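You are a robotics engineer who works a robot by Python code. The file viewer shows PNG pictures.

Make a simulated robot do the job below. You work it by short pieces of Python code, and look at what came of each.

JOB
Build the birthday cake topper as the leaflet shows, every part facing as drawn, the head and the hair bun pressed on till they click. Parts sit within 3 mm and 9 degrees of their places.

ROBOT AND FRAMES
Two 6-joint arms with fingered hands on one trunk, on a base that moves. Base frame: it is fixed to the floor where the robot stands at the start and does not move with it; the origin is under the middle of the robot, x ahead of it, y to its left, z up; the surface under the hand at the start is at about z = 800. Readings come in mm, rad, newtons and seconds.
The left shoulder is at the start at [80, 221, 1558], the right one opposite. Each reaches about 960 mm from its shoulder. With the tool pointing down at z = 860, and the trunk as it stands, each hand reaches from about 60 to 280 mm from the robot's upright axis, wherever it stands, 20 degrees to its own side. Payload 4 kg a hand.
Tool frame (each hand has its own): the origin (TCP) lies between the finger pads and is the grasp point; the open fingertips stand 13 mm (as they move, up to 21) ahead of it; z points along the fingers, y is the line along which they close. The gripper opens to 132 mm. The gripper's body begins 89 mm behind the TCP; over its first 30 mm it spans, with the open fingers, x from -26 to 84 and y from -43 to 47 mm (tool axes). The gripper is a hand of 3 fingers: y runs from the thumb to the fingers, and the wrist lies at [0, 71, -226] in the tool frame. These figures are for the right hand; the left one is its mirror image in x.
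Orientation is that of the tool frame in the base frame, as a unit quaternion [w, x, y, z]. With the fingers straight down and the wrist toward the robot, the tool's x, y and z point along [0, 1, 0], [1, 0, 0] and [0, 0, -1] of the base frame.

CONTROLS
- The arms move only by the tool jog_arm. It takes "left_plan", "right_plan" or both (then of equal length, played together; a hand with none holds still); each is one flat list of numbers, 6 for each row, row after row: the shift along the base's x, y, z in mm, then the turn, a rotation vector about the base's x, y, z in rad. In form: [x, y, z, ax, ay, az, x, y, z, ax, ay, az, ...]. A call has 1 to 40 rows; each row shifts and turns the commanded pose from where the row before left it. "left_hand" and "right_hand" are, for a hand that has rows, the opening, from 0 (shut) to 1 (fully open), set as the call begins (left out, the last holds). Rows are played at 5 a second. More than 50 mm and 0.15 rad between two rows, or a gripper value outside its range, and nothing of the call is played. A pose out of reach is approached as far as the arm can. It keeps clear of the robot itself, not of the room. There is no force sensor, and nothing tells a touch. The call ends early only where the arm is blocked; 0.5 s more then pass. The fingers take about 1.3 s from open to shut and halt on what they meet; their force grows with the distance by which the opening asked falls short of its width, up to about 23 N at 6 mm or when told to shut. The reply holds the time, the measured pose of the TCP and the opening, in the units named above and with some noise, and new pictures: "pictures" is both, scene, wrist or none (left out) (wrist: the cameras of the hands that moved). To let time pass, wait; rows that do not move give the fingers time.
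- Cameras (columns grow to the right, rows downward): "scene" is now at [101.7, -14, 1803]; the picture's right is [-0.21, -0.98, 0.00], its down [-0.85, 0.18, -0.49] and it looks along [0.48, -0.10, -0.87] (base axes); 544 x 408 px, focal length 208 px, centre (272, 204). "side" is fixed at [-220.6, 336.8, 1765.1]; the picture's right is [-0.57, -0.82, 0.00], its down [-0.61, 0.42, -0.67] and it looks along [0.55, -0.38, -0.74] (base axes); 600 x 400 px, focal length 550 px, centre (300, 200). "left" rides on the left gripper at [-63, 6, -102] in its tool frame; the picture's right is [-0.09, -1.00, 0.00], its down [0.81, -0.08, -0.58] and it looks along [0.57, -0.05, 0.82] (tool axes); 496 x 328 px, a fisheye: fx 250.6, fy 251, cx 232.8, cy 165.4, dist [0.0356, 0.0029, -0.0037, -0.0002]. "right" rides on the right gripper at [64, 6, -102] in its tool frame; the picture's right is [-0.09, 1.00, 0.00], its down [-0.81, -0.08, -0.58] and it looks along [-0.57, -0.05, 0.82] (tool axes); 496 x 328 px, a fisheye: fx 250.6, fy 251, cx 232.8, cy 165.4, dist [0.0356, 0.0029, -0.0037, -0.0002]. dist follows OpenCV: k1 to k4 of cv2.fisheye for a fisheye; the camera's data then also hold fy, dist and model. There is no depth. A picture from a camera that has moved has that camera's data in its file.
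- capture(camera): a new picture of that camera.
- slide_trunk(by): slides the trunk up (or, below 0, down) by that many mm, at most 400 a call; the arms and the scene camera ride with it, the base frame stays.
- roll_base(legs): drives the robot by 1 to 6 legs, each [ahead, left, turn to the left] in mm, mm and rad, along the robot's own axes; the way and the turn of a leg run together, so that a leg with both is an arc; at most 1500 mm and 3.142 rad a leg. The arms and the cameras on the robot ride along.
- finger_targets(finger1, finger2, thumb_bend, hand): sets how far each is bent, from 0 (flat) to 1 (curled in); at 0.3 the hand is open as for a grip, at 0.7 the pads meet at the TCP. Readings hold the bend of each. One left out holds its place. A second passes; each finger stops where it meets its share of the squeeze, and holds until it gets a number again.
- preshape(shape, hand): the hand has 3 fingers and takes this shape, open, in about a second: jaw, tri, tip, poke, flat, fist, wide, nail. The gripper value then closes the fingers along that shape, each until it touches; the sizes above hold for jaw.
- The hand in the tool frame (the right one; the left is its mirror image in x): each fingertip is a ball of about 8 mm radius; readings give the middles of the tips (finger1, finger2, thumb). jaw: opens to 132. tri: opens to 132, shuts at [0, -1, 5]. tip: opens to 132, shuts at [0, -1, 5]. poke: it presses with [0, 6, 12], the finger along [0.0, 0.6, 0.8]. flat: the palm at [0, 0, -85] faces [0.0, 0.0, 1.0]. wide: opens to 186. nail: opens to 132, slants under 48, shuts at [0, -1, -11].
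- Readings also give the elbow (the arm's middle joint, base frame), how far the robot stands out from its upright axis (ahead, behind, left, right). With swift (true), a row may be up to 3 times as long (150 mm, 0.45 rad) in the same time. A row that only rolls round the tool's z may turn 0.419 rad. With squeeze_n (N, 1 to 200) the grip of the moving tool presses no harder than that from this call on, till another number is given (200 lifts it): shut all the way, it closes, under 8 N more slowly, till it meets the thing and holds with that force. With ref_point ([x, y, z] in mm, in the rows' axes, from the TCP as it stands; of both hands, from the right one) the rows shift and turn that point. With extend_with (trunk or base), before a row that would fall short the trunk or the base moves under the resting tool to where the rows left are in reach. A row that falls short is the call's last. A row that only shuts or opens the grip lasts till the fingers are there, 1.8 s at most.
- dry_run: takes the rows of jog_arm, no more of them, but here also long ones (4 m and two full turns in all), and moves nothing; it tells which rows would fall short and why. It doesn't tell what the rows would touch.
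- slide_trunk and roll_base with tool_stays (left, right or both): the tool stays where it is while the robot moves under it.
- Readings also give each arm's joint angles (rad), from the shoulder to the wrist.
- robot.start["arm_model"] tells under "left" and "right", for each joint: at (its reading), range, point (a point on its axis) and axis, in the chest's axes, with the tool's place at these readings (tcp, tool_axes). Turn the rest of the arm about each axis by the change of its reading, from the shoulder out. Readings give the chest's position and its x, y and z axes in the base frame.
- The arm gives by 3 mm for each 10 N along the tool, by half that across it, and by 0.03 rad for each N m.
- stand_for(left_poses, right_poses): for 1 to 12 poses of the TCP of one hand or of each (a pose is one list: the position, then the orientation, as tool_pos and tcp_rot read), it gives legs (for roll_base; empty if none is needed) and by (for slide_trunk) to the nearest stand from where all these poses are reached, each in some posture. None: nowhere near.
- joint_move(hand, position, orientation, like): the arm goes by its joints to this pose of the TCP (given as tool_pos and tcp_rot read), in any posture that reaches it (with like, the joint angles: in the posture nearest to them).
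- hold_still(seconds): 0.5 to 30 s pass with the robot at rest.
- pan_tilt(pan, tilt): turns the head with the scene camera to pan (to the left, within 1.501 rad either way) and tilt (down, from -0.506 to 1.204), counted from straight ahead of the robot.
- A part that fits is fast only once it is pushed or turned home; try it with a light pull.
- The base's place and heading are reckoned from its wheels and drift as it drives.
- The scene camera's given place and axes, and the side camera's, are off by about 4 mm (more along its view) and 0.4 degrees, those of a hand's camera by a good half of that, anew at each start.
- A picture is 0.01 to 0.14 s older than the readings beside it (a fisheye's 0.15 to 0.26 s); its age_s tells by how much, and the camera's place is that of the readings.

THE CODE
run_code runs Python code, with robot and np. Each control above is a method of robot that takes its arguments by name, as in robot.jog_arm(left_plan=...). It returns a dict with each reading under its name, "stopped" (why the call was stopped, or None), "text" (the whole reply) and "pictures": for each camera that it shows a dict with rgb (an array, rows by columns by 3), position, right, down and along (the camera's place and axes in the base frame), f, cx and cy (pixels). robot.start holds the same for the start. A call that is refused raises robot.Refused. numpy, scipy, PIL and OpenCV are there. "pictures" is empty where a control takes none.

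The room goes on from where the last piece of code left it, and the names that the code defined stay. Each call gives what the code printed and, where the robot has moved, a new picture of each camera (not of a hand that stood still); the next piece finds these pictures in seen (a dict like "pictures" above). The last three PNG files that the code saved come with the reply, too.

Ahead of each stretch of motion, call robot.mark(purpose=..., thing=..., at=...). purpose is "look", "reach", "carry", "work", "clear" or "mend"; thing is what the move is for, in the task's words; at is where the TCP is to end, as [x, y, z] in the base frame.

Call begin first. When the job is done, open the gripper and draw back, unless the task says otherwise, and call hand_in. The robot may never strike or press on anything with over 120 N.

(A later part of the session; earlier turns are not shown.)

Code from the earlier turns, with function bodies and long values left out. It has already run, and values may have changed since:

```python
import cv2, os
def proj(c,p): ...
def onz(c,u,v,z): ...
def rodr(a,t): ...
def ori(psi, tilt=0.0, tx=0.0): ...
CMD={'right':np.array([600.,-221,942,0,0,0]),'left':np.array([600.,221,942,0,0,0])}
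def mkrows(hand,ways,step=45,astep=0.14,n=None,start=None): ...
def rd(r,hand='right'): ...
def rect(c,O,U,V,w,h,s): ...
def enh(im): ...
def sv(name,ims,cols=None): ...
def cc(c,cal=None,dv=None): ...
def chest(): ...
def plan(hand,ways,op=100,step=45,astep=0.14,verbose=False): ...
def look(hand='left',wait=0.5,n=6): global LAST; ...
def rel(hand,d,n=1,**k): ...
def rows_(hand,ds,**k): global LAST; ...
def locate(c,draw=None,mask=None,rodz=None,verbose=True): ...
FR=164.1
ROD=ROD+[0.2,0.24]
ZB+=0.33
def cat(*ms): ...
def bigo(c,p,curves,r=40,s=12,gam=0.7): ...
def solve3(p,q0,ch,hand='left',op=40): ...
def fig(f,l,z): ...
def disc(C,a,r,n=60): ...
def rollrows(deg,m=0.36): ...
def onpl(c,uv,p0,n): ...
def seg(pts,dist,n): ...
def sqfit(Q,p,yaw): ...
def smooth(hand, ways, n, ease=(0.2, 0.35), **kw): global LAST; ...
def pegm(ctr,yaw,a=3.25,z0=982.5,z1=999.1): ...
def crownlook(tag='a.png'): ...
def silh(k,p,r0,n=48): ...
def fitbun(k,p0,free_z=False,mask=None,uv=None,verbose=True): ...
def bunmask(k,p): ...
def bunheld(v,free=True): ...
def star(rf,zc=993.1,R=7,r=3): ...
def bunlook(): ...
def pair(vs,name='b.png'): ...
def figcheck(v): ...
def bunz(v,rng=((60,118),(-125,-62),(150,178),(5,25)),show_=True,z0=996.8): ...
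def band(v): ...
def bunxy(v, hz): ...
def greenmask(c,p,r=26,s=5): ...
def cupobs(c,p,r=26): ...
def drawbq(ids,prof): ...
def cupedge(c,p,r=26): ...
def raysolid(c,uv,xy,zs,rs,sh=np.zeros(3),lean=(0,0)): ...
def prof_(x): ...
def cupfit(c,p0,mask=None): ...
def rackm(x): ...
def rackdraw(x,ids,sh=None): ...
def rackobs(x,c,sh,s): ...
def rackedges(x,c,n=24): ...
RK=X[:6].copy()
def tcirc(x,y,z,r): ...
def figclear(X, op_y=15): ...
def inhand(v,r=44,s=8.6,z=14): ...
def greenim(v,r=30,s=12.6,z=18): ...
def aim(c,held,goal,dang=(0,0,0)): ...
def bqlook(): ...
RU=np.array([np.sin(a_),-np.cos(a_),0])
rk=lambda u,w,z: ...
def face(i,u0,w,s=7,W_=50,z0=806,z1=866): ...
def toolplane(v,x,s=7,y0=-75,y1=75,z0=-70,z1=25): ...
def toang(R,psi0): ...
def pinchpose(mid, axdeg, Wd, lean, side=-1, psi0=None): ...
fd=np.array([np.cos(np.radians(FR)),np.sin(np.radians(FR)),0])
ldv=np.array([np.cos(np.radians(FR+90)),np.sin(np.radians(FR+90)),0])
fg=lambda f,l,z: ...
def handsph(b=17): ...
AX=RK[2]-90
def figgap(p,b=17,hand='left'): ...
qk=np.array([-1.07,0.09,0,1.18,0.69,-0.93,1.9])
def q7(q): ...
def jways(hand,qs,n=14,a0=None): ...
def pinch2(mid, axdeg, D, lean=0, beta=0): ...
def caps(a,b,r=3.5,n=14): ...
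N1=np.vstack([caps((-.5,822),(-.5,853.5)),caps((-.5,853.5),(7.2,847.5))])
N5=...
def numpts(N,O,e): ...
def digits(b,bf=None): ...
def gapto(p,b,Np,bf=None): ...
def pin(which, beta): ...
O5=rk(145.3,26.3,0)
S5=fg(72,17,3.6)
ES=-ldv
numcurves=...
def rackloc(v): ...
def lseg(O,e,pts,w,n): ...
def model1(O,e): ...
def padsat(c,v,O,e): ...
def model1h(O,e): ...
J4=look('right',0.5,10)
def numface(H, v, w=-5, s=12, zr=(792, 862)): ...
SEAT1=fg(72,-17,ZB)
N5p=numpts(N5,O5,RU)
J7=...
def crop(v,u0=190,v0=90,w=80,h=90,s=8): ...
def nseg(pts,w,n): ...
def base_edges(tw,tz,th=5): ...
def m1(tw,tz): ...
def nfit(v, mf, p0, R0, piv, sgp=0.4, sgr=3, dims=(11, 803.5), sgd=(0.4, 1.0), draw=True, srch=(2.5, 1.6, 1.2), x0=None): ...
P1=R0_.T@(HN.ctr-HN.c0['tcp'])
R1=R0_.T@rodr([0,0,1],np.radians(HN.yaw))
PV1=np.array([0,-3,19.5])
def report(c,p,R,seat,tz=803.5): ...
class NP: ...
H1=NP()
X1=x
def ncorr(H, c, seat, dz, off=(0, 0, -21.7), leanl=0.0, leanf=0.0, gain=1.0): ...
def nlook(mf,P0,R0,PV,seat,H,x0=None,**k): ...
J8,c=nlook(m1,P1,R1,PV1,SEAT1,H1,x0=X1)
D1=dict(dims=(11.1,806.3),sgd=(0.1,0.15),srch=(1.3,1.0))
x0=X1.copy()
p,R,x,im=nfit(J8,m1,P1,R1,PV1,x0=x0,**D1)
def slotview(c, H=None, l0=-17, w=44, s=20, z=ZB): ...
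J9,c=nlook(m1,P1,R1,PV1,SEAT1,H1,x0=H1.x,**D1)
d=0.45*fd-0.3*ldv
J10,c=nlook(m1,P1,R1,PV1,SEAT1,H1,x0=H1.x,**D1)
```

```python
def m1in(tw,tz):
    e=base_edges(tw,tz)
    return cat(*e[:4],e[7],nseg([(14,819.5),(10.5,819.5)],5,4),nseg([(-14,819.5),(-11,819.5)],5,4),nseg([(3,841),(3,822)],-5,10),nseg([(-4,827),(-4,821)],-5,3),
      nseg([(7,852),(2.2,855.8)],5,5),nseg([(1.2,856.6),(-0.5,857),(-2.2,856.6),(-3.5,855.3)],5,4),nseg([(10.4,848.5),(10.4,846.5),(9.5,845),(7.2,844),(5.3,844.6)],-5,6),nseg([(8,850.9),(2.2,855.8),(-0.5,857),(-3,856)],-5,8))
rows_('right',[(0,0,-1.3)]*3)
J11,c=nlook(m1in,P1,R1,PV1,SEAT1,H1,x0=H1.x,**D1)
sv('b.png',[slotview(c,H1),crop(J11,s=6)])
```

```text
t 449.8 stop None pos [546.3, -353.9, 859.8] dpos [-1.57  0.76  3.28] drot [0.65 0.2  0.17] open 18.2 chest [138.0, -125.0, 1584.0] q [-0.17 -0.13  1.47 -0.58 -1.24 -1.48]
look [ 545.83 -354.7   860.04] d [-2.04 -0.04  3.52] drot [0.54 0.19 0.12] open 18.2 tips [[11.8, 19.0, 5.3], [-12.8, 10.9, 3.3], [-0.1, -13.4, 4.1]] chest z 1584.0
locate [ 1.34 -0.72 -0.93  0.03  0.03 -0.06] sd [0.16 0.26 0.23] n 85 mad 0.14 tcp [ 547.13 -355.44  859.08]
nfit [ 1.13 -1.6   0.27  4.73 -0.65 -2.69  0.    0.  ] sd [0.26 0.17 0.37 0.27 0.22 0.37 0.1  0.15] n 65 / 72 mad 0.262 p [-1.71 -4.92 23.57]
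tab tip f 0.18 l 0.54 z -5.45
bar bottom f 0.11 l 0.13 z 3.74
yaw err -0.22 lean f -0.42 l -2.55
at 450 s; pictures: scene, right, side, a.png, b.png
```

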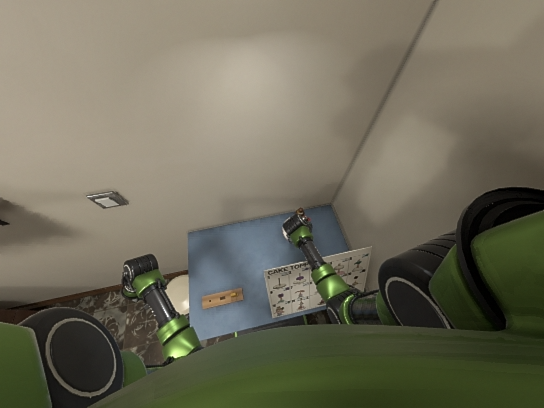

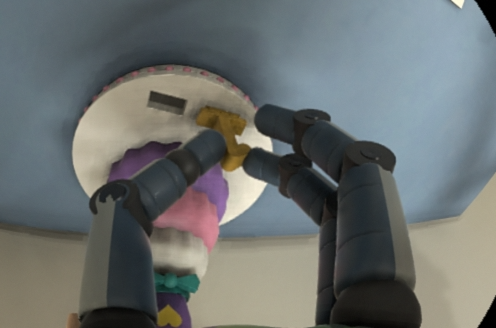

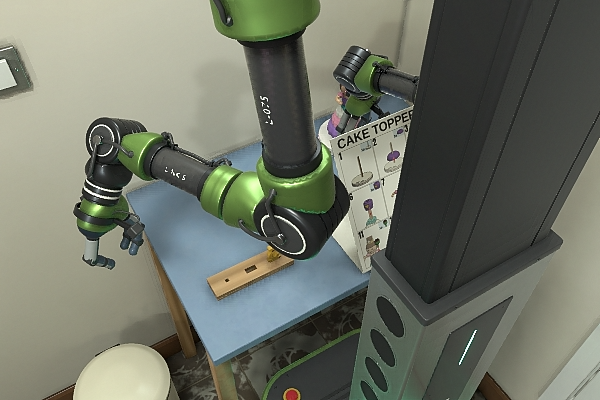

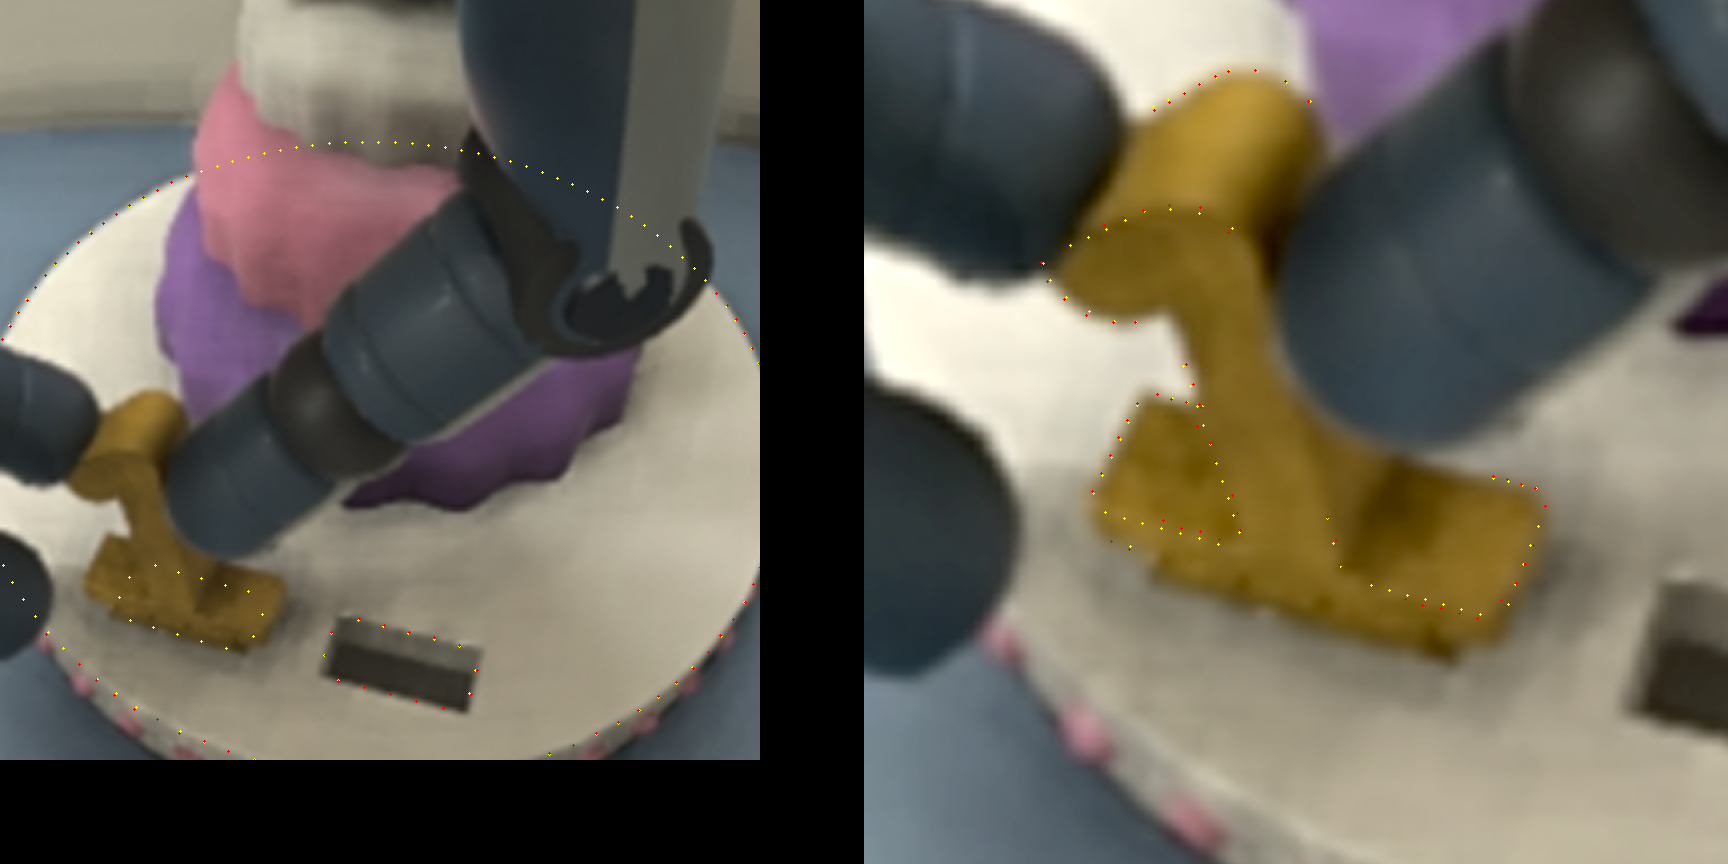

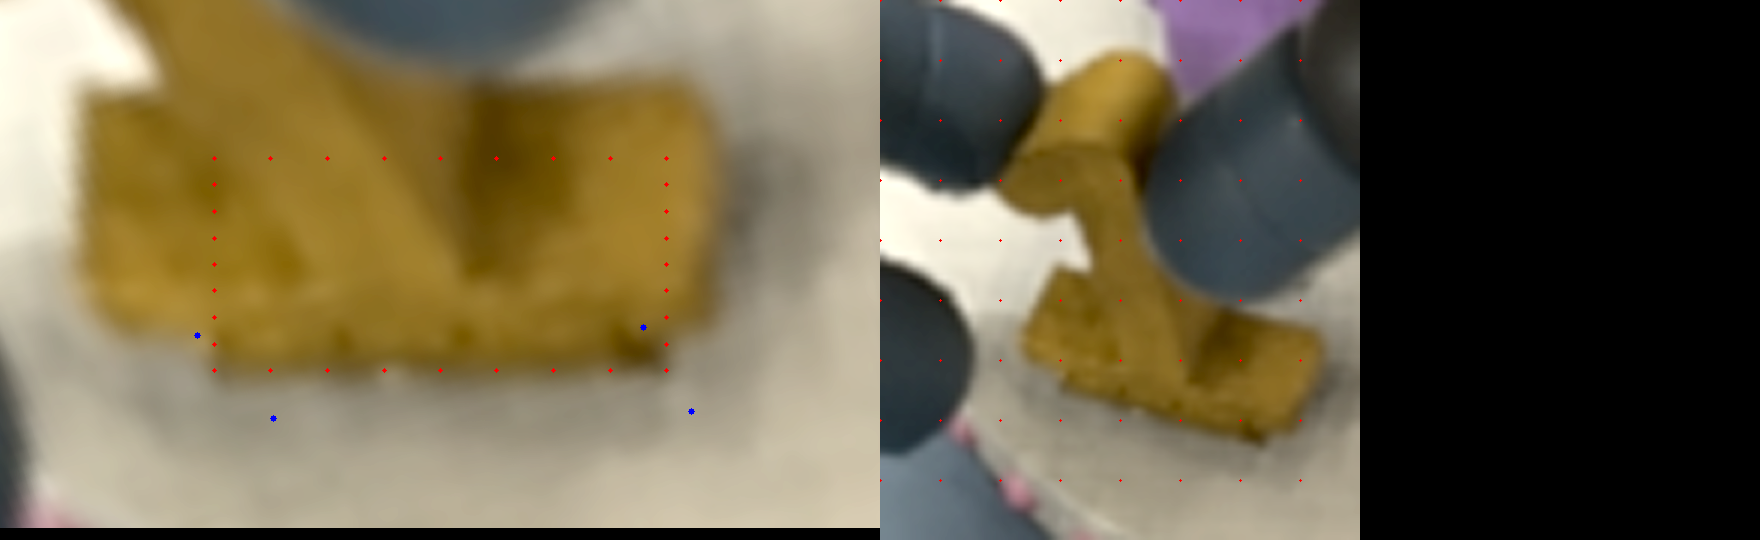

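```python
d=1.2*ldv
rows_('right',[(*(d+[0,0,-1.0]),),(0,0,-1.2),(0,0,-1.2)])
J12,c=nlook(m1in,P1,R1,PV1,SEAT1,H1,x0=H1.x,**D1)
sv('b.png',[slotview(c,H1),crop(J12,s=6)])
```

```text
t 451.1 stop None pos [544.8, -357.4, 858.7] dpos [-2.74 -1.59  5.58] drot [0.53 0.19 0.17] open 18.2 chest [138.0, -124.9, 1584.1] q [-0.16 -0.13  1.46 -0.59 -1.23 -1.48]
look [ 544.72 -357.34  858.13] d [-2.82 -1.53  5.01] drot [0.53 0.2  0.14] open 18.2 tips [[11.8, 19.0, 5.3], [-12.8, 10.9, 3.3], [-0.1, -13.4, 4.1]] chest z 1584.1
locate [ 1.73  0.07 -1.88  0.04  0.02 -0.04] sd [0.14 0.25 0.21] n 83 mad 0.126 tcp [ 546.44 -357.26  856.25]
nfit [ 0.88 -1.91 -0.06  4.24 -1.33 -2.34  0.    0.  ] sd [0.23 0.16 0.35 0.39 0.29 0.51 0.1  0.15] n 53 / 72 mad 0.18 p [-1.92 -4.54 24.  ]
tab tip f 0.57 l 1.79 z -8.63
bar bottom f 0.40 l 1.46 z 0.56
yaw err 0.17 lean f -1.09 l -2.07
at 452 s; pictures: scene, side, a.png, b.png
```

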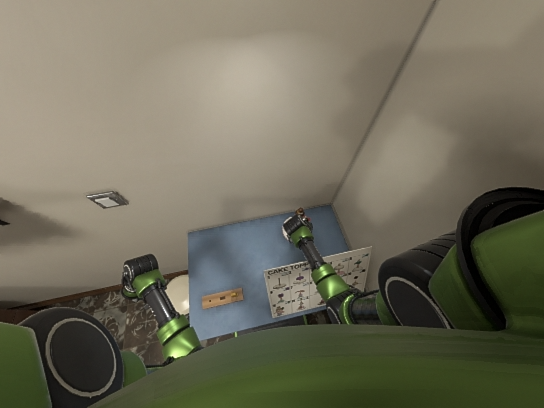

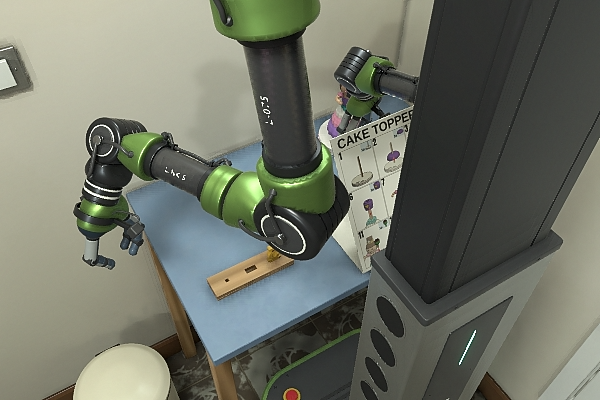

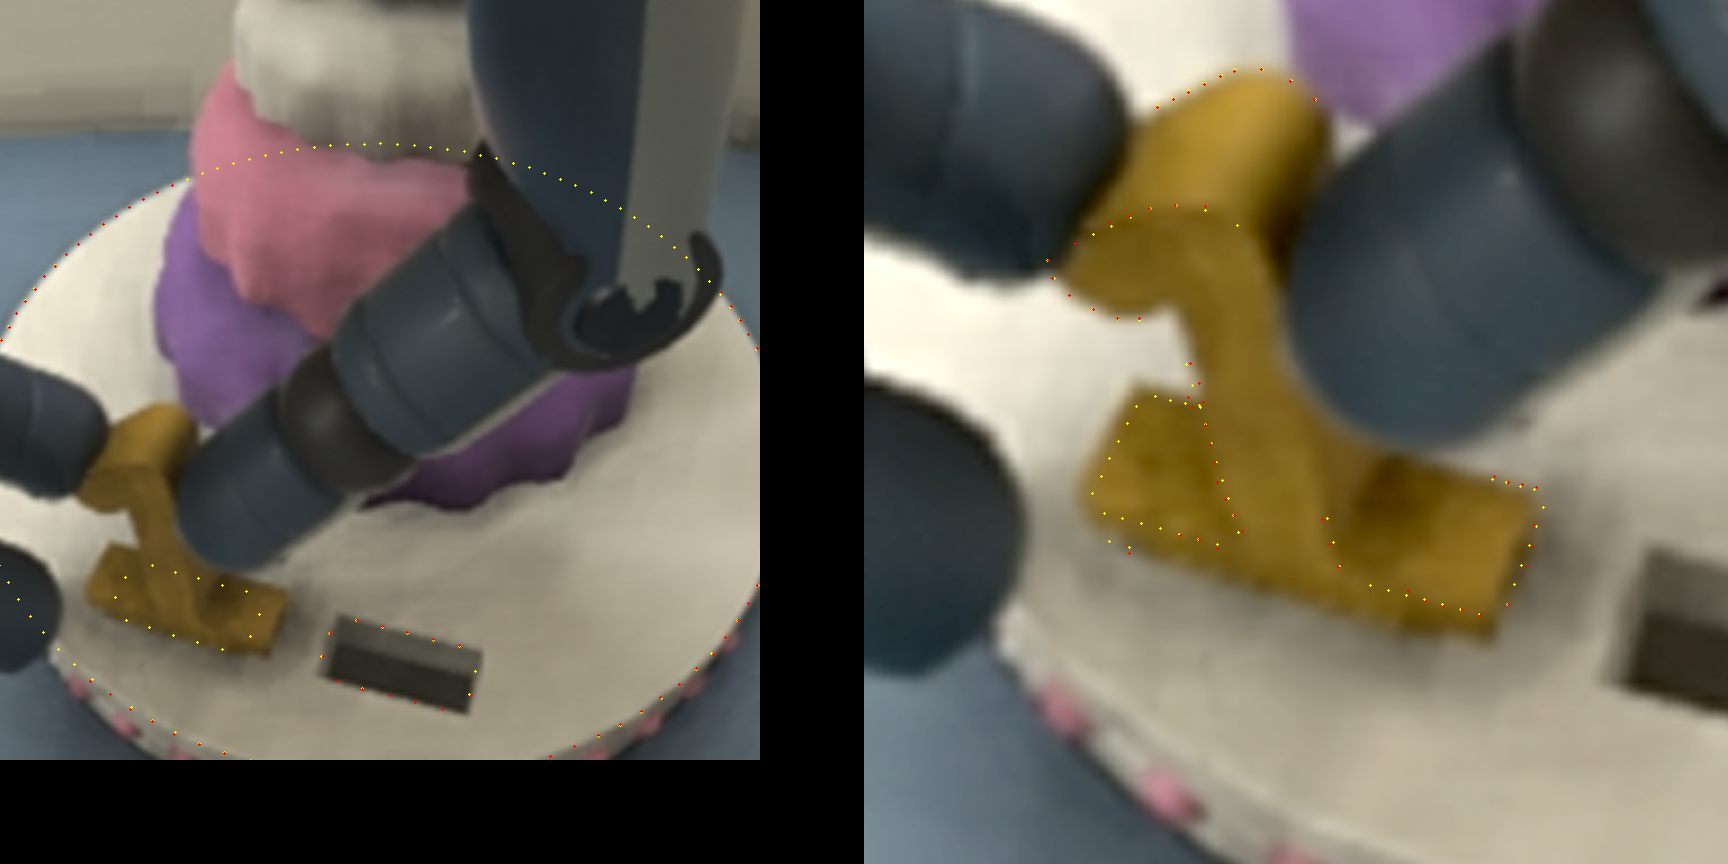

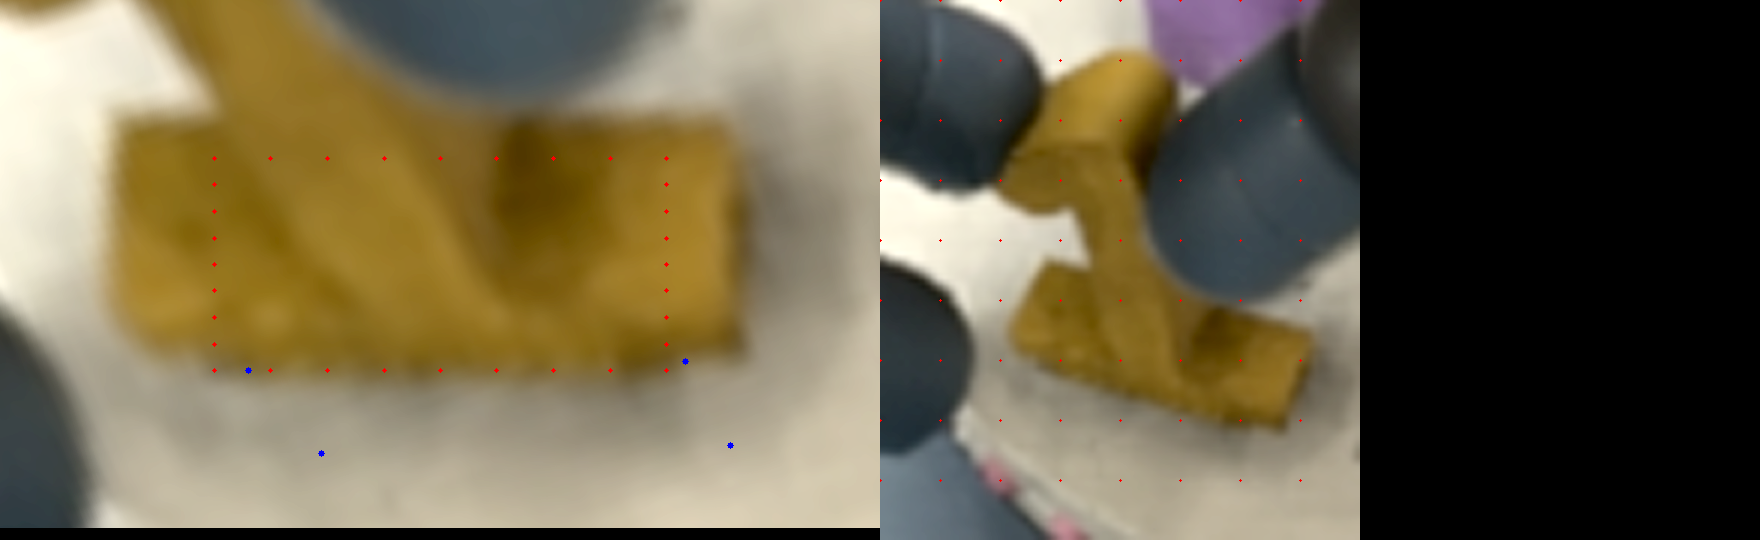

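```python
act=np.r_[c['tcp'],toang(c['Rt'],101)];print(act,[figgap(act+[0,0,dz,0,0,0],25,'right') for dz in(0,10,20,30)])
robot.mark(purpose='clear',thing='numeral 1',at=[541.,-345.,882.])
LAST=robot.finger_targets(finger1=0.61,finger2=0.61,thumb_bend=0.61,hand='right');rd(LAST);print(LAST['right_fingertips'],LAST['right_bend'])
v=look('right',0,8);J13=v;dr=[];c=locate(v,dr)
# pose of the standing numeral: prior = ideal seat
def standing(v,c,seat,mf,dz=0.8,**k):
    Rw=rodr([0,0,1],np.radians(FR));P0=c['Rt'].T@(seat+[0,0,12.5+dz]-c['tcp']);R0=c['Rt'].T@Rw
    p,R,x,im=nfit(v,mf,P0,R0,np.array([0,0,-12.5]),sgp=np.array([0.5,0.6,2.]),dims=(11.1,806.3),sgd=(.1,.1),**k);report(c,p,R,seat,806.3);return im
im=standing(v,c,SEAT1,m1in)
sv('a.png',[dr[0],im])
```

```text
[ 546.44 -357.26  856.25  101.27    5.84   -7.89] [(3.7, 23, 4), (4.5, 23, 4), (7.5, 18, 5), (5.1, 18, 4)]
t 452.5 stop None pos [544.6, -357.4, 858.2] dpos [-2.94 -1.59  5.08] drot [0.53 0.19 0.17] open 33.1 chest [138.0, -124.9, 1584.0] q [-0.16 -0.13  1.46 -0.59 -1.23 -1.47]
[[11.6, 21.8, 4.7], [-12.3, 21.9, 3.7], [0.5, -24.1, 4.0]] [0.61, 0.62, 0.61]
look [ 544.65 -357.3   857.67] d [-2.89 -1.49  4.55] drot [0.52 0.22 0.14] open 33.1 tips [[11.6, 21.8, 4.7], [-12.3, 21.9, 3.7], [0.5, -24.1, 4.0]] chest z 1584.0
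locate [ 1.65 -0.1  -2.05  0.04  0.01 -0.02] sd [0.14 0.23 0.21] n 83 mad 0.123 tcp [ 546.3  -357.36  855.62]
nfit [ 0.64  1.42  1.5  -0.64  0.2   2.41  0.    0.  ] sd [0.27 0.21 0.52 0.3  0.24 0.32 0.1  0.1 ] n 69 / 72 mad 0.242 p [-1.61 -4.38 21.58]
tab tip f 0.61 l 1.31 z -6.90
bar bottom f 0.64 l 1.42 z 2.30
yaw err 2.41 lean f 0.19 l 0.65
at 453 s; pictures: scene, right, side, a.png
```

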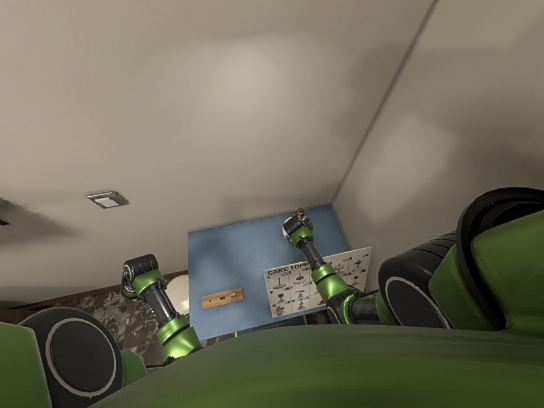

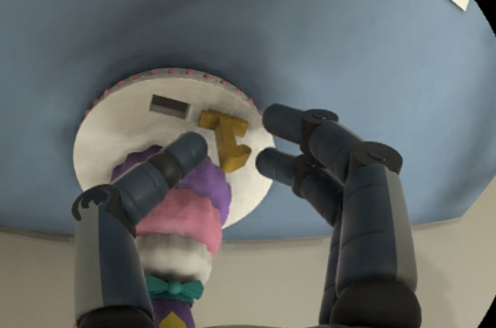

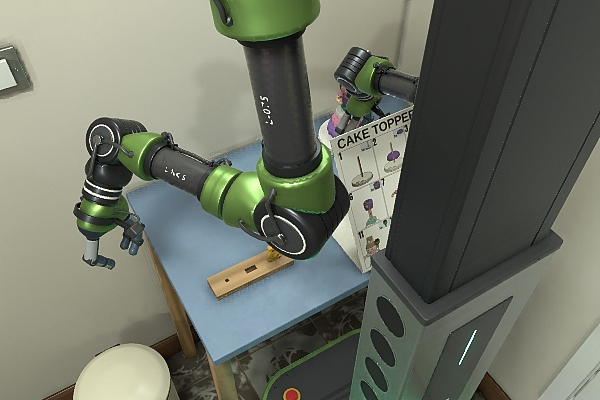

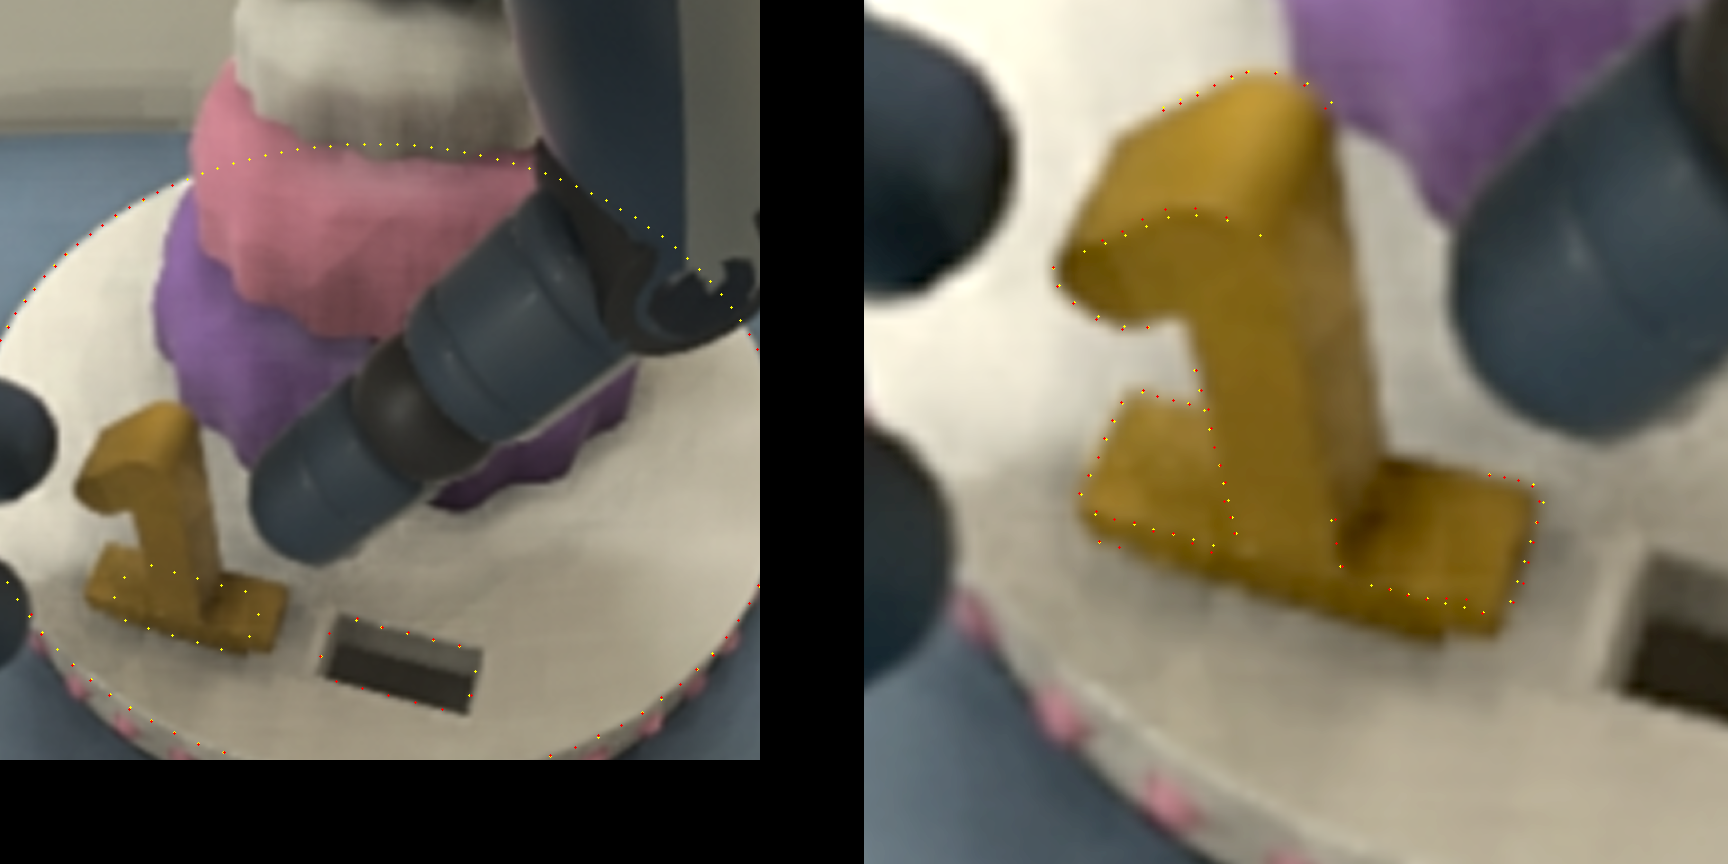

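```python
# slot depth from the empty slot
for v in (J9,J10):
    k=cc(v);C=k['position'];q=fg(72-13.2+242/20,17,ZB);rear=72-13.2+153/20
    fq=(q-np.r_[ROD,0])@fd;fc=(C-np.r_[ROD,0])@fd;print('depth',(fq-rear)*(C[2]-ZB)/(fc-fq))
# pads in the numeral's frame while it was held
p9,R9,x9,_=nfit(J9,m1,P1,R1,PV1,x0=H1.x,**D1)
for nm,t in zip(('near','far','thumb'),J9['read']['right_fingertips']):
    e=R9.T@(np.array(t)-p9);print(nm,'s %.1f w %.1f z %.1f'%(-e[1],-e[0],e[2]+828))
for nm,t in zip(('near','far','thumb'),J4['read']['right_fingertips']):
    e=R1.T@(np.array(t)-P1);print('J4',nm,'s %.1f w %.1f z %.1f'%(-e[1],-e[0],e[2]+828))
for beta in (5,7,10,13):
    m,D=pin('5',beta);g,b=pinch2(O5+m[0]*RU+[0,0,m[1]],AX,D,3,beta);gs,_=pinch2(S5+m[0]*ES+[0,0,m[1]],FR-90,D,3,beta)
    N1p=numpts(N1,fg(72,-15.8,3.6+1.2),ES)
    print(beta,m,D,g,b,gs,[gapto(gs+[0,0,dz+1.2,0,0,0],b,N1p) for dz in(0,2,4,6)],[gapto(gs+[0,0,dz+1.2,0,0,0],b+3,N1p) for dz in(0,2,4,6)],[figgap(gs+[0,0,dz,0,0,0],b,'right') for dz in(0,15,30)])
```

```text
depth 9.475876108873733
depth 9.276288122291936
nfit [ 0.91 -1.64  0.02  3.46 -0.41 -2.23  0.03 -0.03] sd [0.22 0.15 0.31 0.24 0.19 0.32 0.08 0.13] n 93 / 96 mad 0.228 p [-2.18 -4.68 23.98]
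near s 10.9 w -23.9 z 848.4
far s 14.4 w 1.6 z 851.9
thumb s -12.3 w 1.6 z 845.9
J4 near s 13.5 w -24.5 z 848.1
J4 far s 16.3 w 1.2 z 851.2
J4 thumb s -10.8 w 0.0 z 846.9
5 [ -0.8 853.5] 37.09320206504285 [381.01 -11.77 857.23 -74.8    4.47  -3.75] 17.532082302439857 [ 535.53 -390.45  860.83   93.12    4.47   -3.75] [-0.6, 0.5, 1.5, 3.0] [-1.7, -0.8, 0.1, 1.1] [(10.3, 23, 4), (15.4, 23, 4), (23.0, 18, 4)]
7 [ -0.8 853.5] 36.99087468738762 [381.02 -11.63 857.15 -74.8    5.12  -5.64] 17.47794903684364 [ 535.49 -390.59  860.75   93.12    5.12   -5.64] [0.1, 0.9, 2.2, 3.7] [-0.9, -0.5, 0.7, 1.6] [(11.9, 23, 4), (16.3, 23, 4), (24.1, 18, 4)]
10 [ -0.8 853.5] 36.774075507262985 [381.02 -11.41 857.03 -74.8    6.11  -8.47] 17.363198361864956 [ 535.44 -390.8   860.63   93.12    6.11   -8.47] [0.9, 2.0, 3.5, 4.6] [-0.4, 0.5, 1.3, 2.6] [(12.6, 24, 4), (17.1, 24, 4), (25.9, 18, 4)]
13 [ -0.8 853.5] 36.482159732655006 [381.02 -11.2  856.9  -74.82   7.12 -11.31] 17.208558762712773 [ 535.4  -391.01  860.5    93.11    7.12  -11.31] [1.8, 3.2, 4.4, 5.4] [0.5, 1.2, 2.3, 3.7] [(13.4, 20, 4), (17.6, 24, 4), (26.0, 24, 4)]
at 453 s; pictures: none, as the robot has not moved
```

```python
def pinch3(O,e,g,yt=18.5,lean=3,w=0.8,rf=4.9,rt=8.3):
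    g=np.radians(g);u=np.array([np.cos(g),np.sin(g)]);F=np.array([7.2,853.5])+(3.5+rf)*u;T=np.array([-8.8,853.5])-(3.5+rt)*u
    n=np.cross(e,[0,0,1]);W=lambda q:O+q[0]*e+[0,0,q[1]]+w*n;D=np.linalg.norm(F-T)
    Tt=np.array([-0.1,-yt,4.1]);Ft=np.array([-12.8,-yt+np.sqrt(D*D-12.7**2-0.8**2),3.3])
    def fr(a,z): a=a/np.linalg.norm(a);z=z-a*(z@a);z/=np.linalg.norm(z);return np.stack([a,z,np.cross(a,z)],1)
    R=rodr(e,-np.radians(lean))@fr(W(F)-W(T),np.array([0,0,-1.]))@fr(Ft-Tt,np.array([0,0,1.])).T
    return np.r_[W(T)-R@Tt,toang(R,np.degrees(np.arctan2(e[1],e[0]))+20)],Ft[1]
G5,yf=pinch3(O5,RU,16);GS,_=pinch3(fg(72,17.4,3.6+0.5),ES,16);print(G5,GS,yf)
N1p=numpts(N1,fg(72,-15.8,3.6+1.0),ES)
sh=lambda p:np.r_[p[:3]+ori(*p[3:])@[0,1.7,0],p[3:]]
print('to 1',[gapto(sh(GS)+[0,0,dz,0,0,0],yf,N1p) for dz in(0,2,4,6)],'fig',[figgap(GS+[0,0,dz,0,0,0],18,'right') for dz in(0,15,30)])
print('open pads to 5',[gapto(sh(G5)+[0,0,dz,0,0,0],23,N5p) for dz in(0,5,10,20)])
c0=CMD['right'];off=np.array([3.1,0,-3.8,0,0,0])
w1=c0+np.r_[7*fd+[0,0,11],0,0,0];w2=c0+np.r_[16*fd+[0,0,26],-1,0,0]
hov5=G5+off+[0,0,20,0,0,0]
ways=[w1,w2,(538,-290,885,95,5.5,-6.5),(540,-190,877,72,5,-6.5),(535,-110,874,35,4.7,-7),(515,-60,876,-5,4.7,-7),(450,-22,880,-48,5,-7),hov5]
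plan('right',ways,op=33)
rows,X=mkrows('right',ways,step=8);ao=np.array([-1.1,-1.5,3,0,0,0])
print([gapto(sh(x+ao),23,N1p) for x in X[:14]]);print([figgap(x+ao,24,'right')[0] for x in X[:14]]);print([gapto(sh(x-off),23,N5p) for x in X[-10:]])
solve3(GS,LAST['right_joint angles'],chest(),'right',30);solve3(G5,qk,chest(),'right',30)
```

```text
[381.21 -11.06 856.25 -73.17   5.51  -6.11] [ 535.07 -391.49  860.35   94.76    5.51   -6.11] 15.018197449363676
to 1 [0.1, 1.5, 2.7, 3.9] fig [(12.1, 24, 4), (16.2, 23, 4), (24.2, 18, 4)]
open pads to 5 [3.3, 3.1, 4.7, 11.1]
24 rows; clear [120. 169.  27.] err 0.1 q [-1.01  0.02  1.34  0.58 -1.12  2.05] | every row is in reach
[7.4, 7.4, 8.3, 12.7, 15.5, 13.6, 10.8, 9.7, 12.9, 19.2, 25.7, 32.2, 37.9, 43.7]
[4.6, 8.3, 13.6, 21.0, 23.3, 24.4, 26.6, 30.3, 35.3, 41.7, 43.1, 41.7, 42.1, 43.8]
[49.2, 44.0, 38.6, 32.6, 26.6, 21.0, 16.3, 13.1, 12.1, 11.1]
[ 535. -391.  860.   95.    6.   -6.] e 0 m 0.75 5 [147. 141.  29.] [-0.08 -0.14  1.47 -0.62 -1.26 -1.44]
[381. -11. 856. -73.   6.  -6.] e 0 m 0.85 0 [266. 176.  36.] [-1.01  0.03  1.28  0.6  -1.07  2.03]
at 453 s; pictures: scene, side
```

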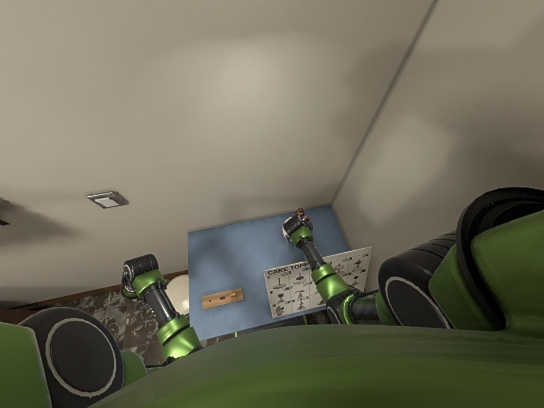

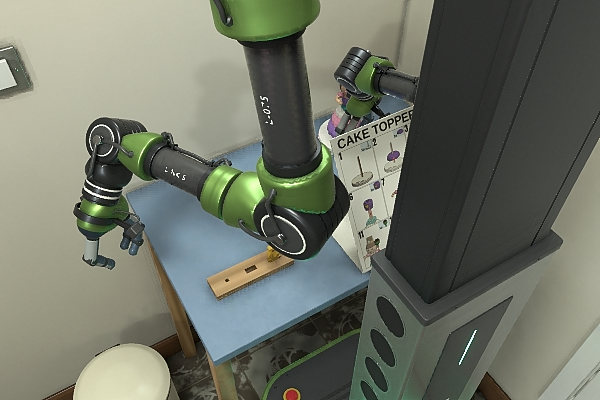

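```python
G5,yf=pinch3(O5,RU,19);hov5=G5+off+[0,0,20,0,0,0];print(G5,yf)
robot.mark(purpose='clear',thing='numeral 1',at=[float(x) for x in w2[:3]])
smooth('right',[w1,w2],4,ease=(0.4,0.2))
J14=look('right',0.5,6)
ways=[(538,-290,885,95,5.5,-6.5),(540,-190,877,72,5,-6.5),(535,-110,874,35,4.7,-7),(515,-60,876,-5,4.7,-7),(450,-22,880,-48,5,-7),hov5]
if plan('right',ways,op=33):
    robot.mark(purpose='reach',thing='numeral 5',at=[float(x) for x in G5[:3]])
    smooth('right',ways,30,ease=(0.1,0.25))
    v=look('right',0.5,8);K0=v;c=rackloc(v);padsat(c,v,O5,RU)
    dr=[];c14=locate(J14,dr);im=standing(J14,c14,SEAT1,m1in)
    sv('a.png',[dr[0],im]);sv('b.png',[bigo(c,O5+[0,0,838],[(q,(255,0,0)) for q in numcurves(N5,O5,RU)],r=50,s=9),bigo(c,O5+[0,0,838],[],r=50,s=9)])
```

```text
[381.27 -11.04 856.14 -73.15   6.11  -7.67] 14.866048721228552
max row 9.2 0.011
t 453.8 stop None pos [531.6, -352.0, 883.0] dpos [-0.55 -0.57  3.88] drot [0.47 0.13 0.12] open 33.1 chest [137.9, -124.9, 1584.0] q [-0.18 -0.18  1.59 -0.58 -1.31 -1.48]
look [ 530.3  -351.92  882.52] d [-1.85 -0.49  3.39] drot [0.51 0.22 0.07] open 33.1 tips [[11.6, 21.8, 4.7], [-12.0, 23.4, 4.8], [0.5, -24.1, 4.0]] chest z 1584.0
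24 rows; clear [120. 169.  39.] err 0.1 q [-1.02  0.04  1.33  0.56 -1.14  2.08] | every row is in reach
max row 37.0 0.119
t 460.7 stop None pos [379.8, -12.6, 875.5] dpos [-4.57 -1.56  3.16] drot [-0.47 -0.06 -0.04] open 33.1 chest [138.0, -124.2, 1584.2] q [-1.04  0.02  1.35  0.54 -1.14  2.1 ]
look [379.93 -12.29 875.94] d [-4.43 -1.25  3.6 ] drot [-0.43 -0.1  -0.03] open 33.1 tips [[11.6, 21.8, 4.7], [-12.0, 23.4, 4.8], [0.5, -24.1, 4.0]] chest z 1584.2
rack shift [ 0.52  2.15 -0.66] n 45 mad 0.06 tcp [380.45 -10.14 875.29]
near finger s 12.4 w -23.8 z 872.5
far finger s 22.1 w -2.4 z 875.1
thumb s -26.1 w 3.1 z 867.9
locate [ 1.25  0.12 -1.21 -0.    0.02 -0.02] sd [0.17 0.24 0.24] n 98 mad 0.107 tcp [ 531.52 -351.84  881.28]
nfit [ 0.89  1.35  1.86 -0.4   0.33  1.83  0.    0.  ] sd [0.35 0.19 0.65 0.3  0.24 0.34 0.1  0.1 ] n 69 / 72 mad 0.186 p [-12.39 -15.66  46.8 ]
tab tip f 0.83 l 1.28 z -6.54
bar bottom f 0.89 l 1.35 z 2.66
yaw err 1.83 lean f 0.32 l 0.41
at 461 s; pictures: scene, right, side, a.png, b.png
```

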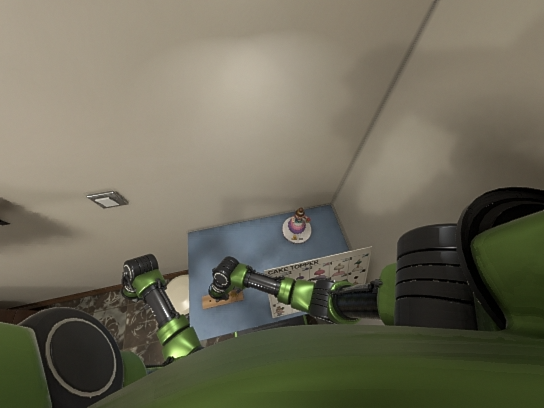

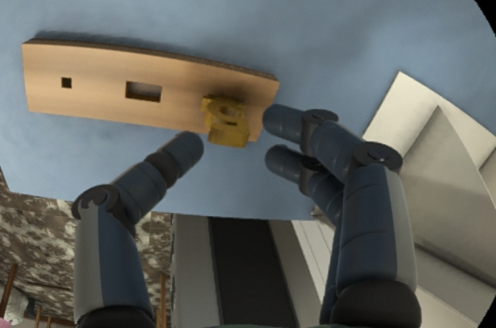

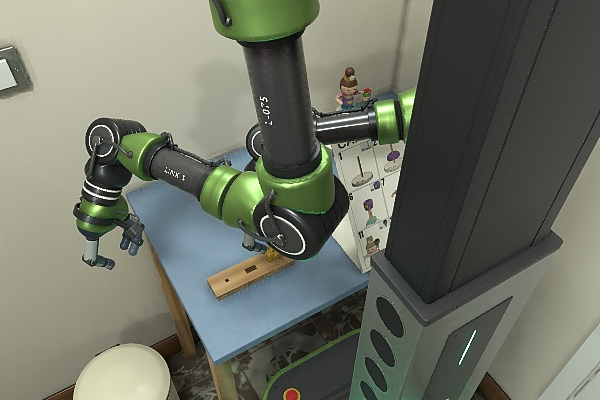

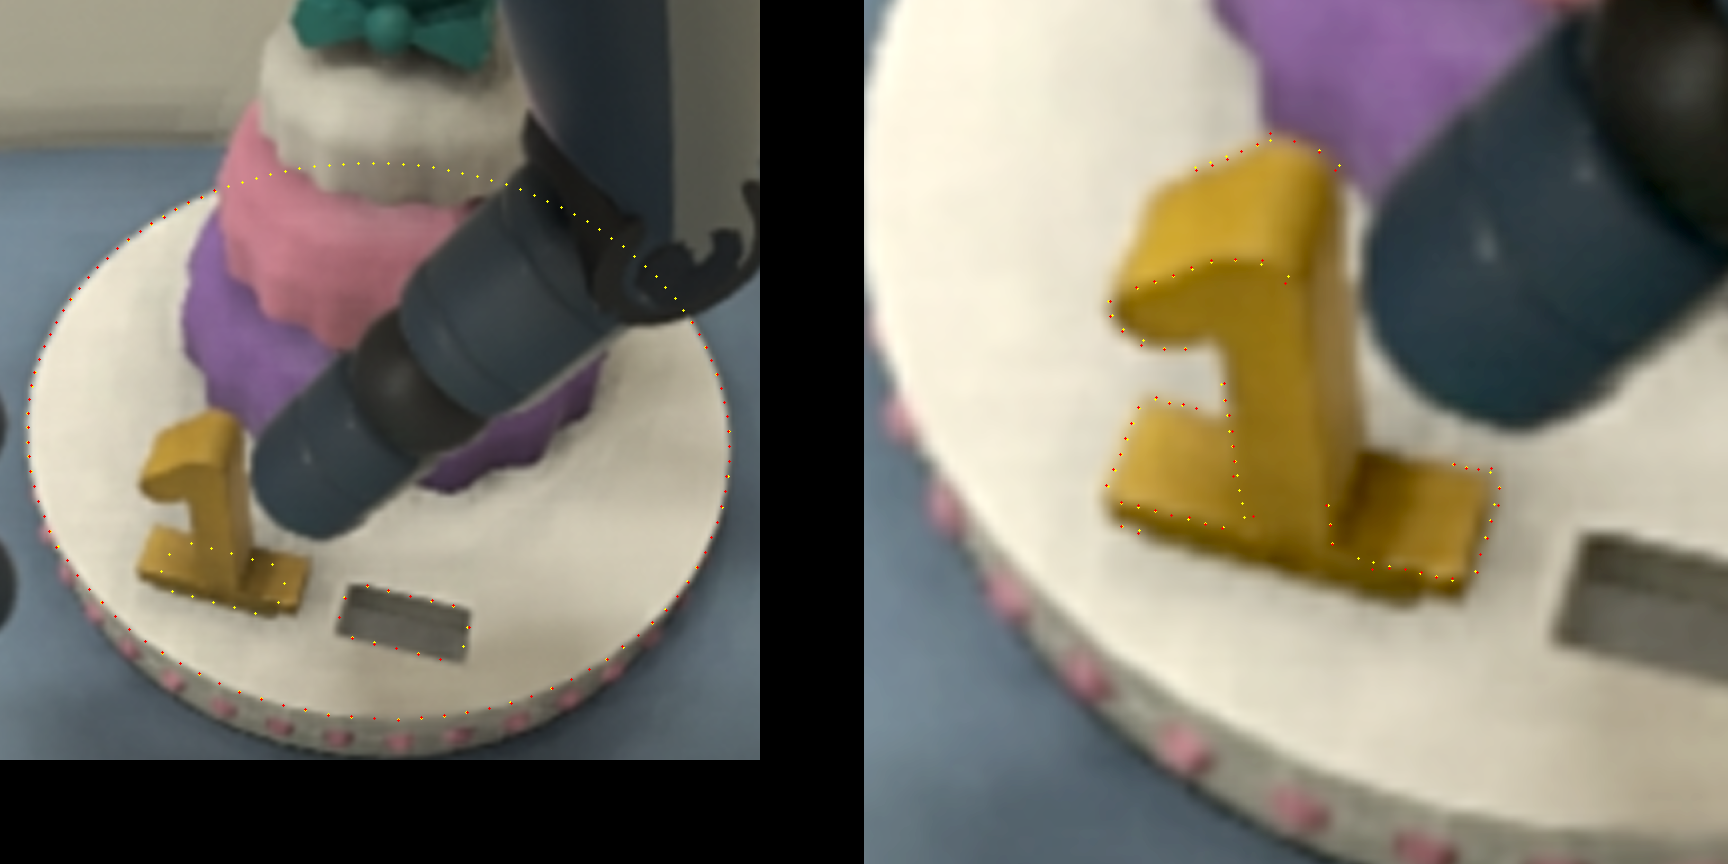

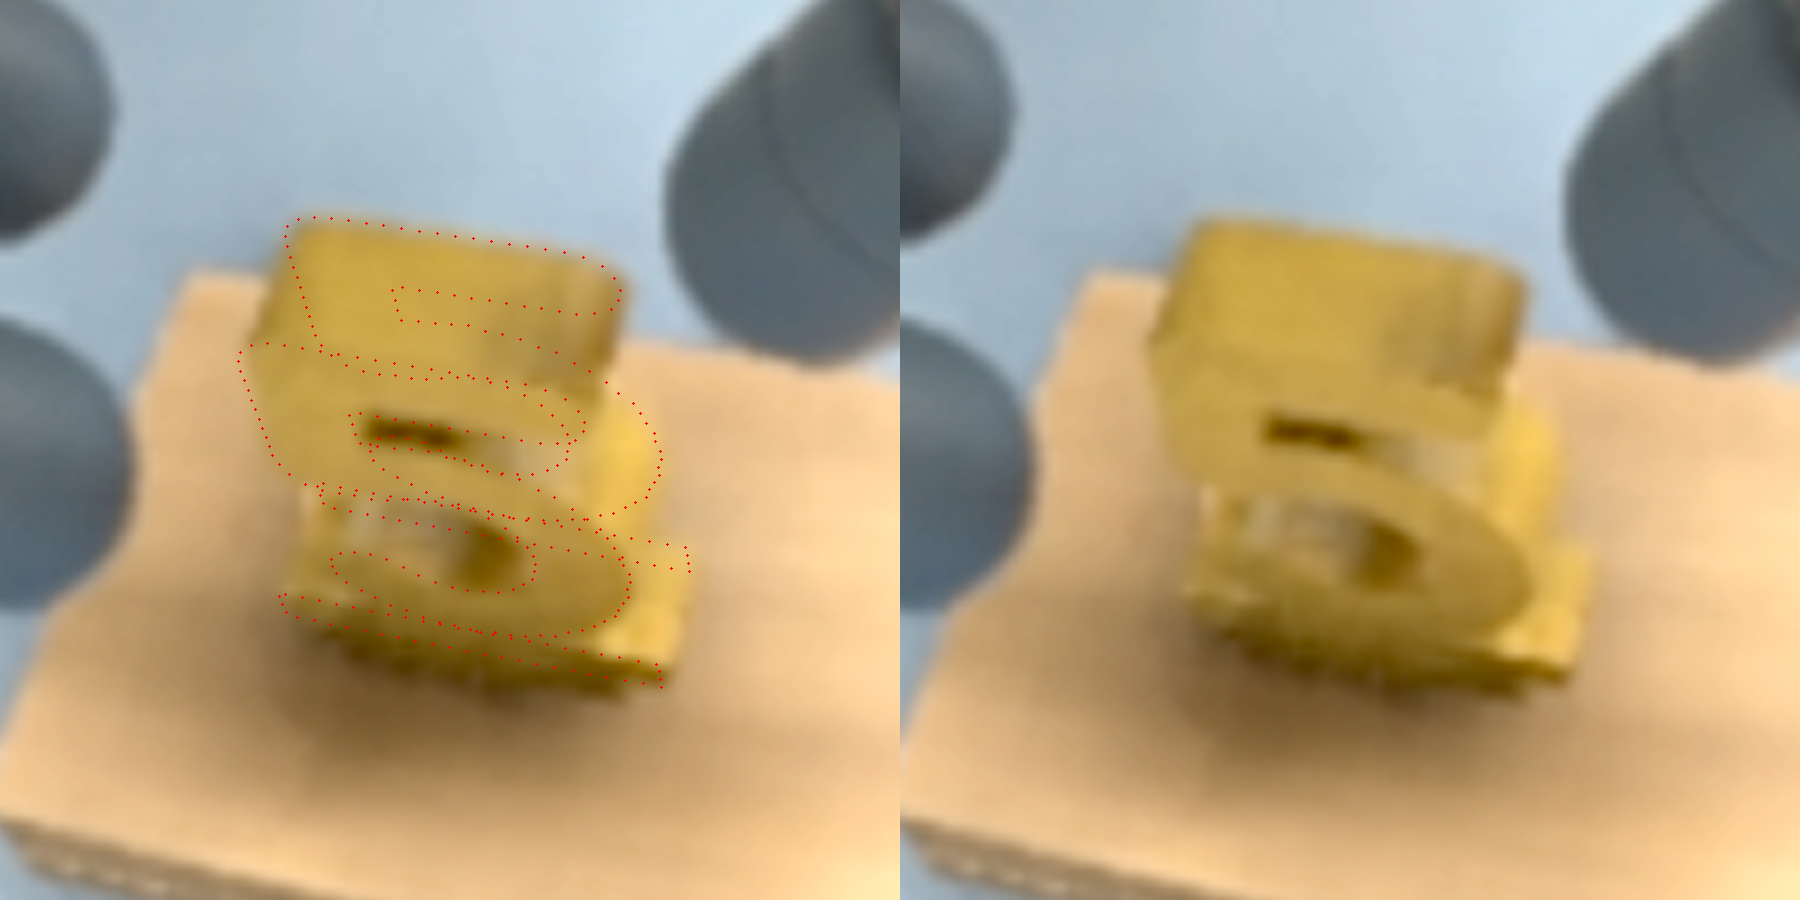

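```python
def arc5(cs,cz,r,a0,a1,n=8):
    a=np.radians(np.linspace(a0,a1,n));return np.c_[cs+r*np.cos(a),cz+r*np.sin(a)]
def m5common():
    return [nseg([(7,857),(-6.5,857)],5,9),nseg([(10.7,852),(10.7,843)],-5,6),nseg([(10,839.6),(9,838.6),(7.8,838.1),(5.4,838.3)],-5,3),
            nseg([(2.5,850),(-6,850)],-5,5),nseg([(2.5,846),(-2.3,846.1),(-5.9,845.1)],-5,5),nseg([(-10.4,841.9),(-12.5,838.5),(-13.4,836.1),(-13.7,833.7),(-13.4,830.1),(-12.2,826.5)],-5,9),
            nseg([(-15,819.5),(-15,819.5)],[-3.8,3.8],6),nseg([(15,819.5),(15,819.5)],[-4,1],4),nseg([(-14,819.5),(-9,819.5)],-5,4),nseg([(14,819.5),(9,819.5)],-5,4)]
def m5(tw,tz):
    return cat(*m5common(),nseg([(-12.25,853),(-12.25,853)],[-3.5,3.5],5),nseg([(10.3,855.1),(10.3,855.1)],[-3.5,3.5],5),nseg([(-11.1,840.8),(-12.9,837.3),(-13.7,833.7),(-13.4,830)],5,6))
def standing5(v,c,O,yaw,mf,z=828,sgp=(0.5,0.6,0.5),**k):
    P0=c['Rt'].T@(O+[0,0,z]-c['tcp']);R0=c['Rt'].T@rodr([0,0,1],np.radians(yaw))
    p,R,x,im=nfit(v,mf,P0,R0,np.array([0,0,-12.5]),sgp=np.array(sgp),sgr=1.5,dims=(11.1,806.3),sgd=(.1,.1),**k)
    Rw=c['Rt']@R;o=c['tcp']+c['Rt']@p;top_=o+Rw@[0,0,25.5]-[0,0,853.5];print('top offset',top_-O,'yaw',np.degrees(np.arctan2(Rw[1,0],Rw[0,0]))-yaw);return p,R,top_,im
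p,R,Ot,im=standing5(K0,c,O5,RK[2],m5)
G5,yf=pinch3(Ot,RU,19);print(G5,G5[:3]-c['tcp'],toang(c['Rt'],-73))
sv('a.png',[im])
```

```text
nfit [ 0.26  0.4   0.56 -0.17 -0.03 -0.3   0.    0.  ] sd [0.21 0.17 0.44 0.29 0.27 0.37 0.1  0.1 ] n 68 / 71 mad 0.205 p [-1.15 -4.72 46.92]
top offset [0.27 0.5  0.56] yaw -0.3029589811840303
[381.54 -10.54 856.7  -73.15   6.11  -7.67] [  1.09  -0.4  -18.58] [-73.22   6.14  -8.11]
at 461 s; pictures: a.png
```

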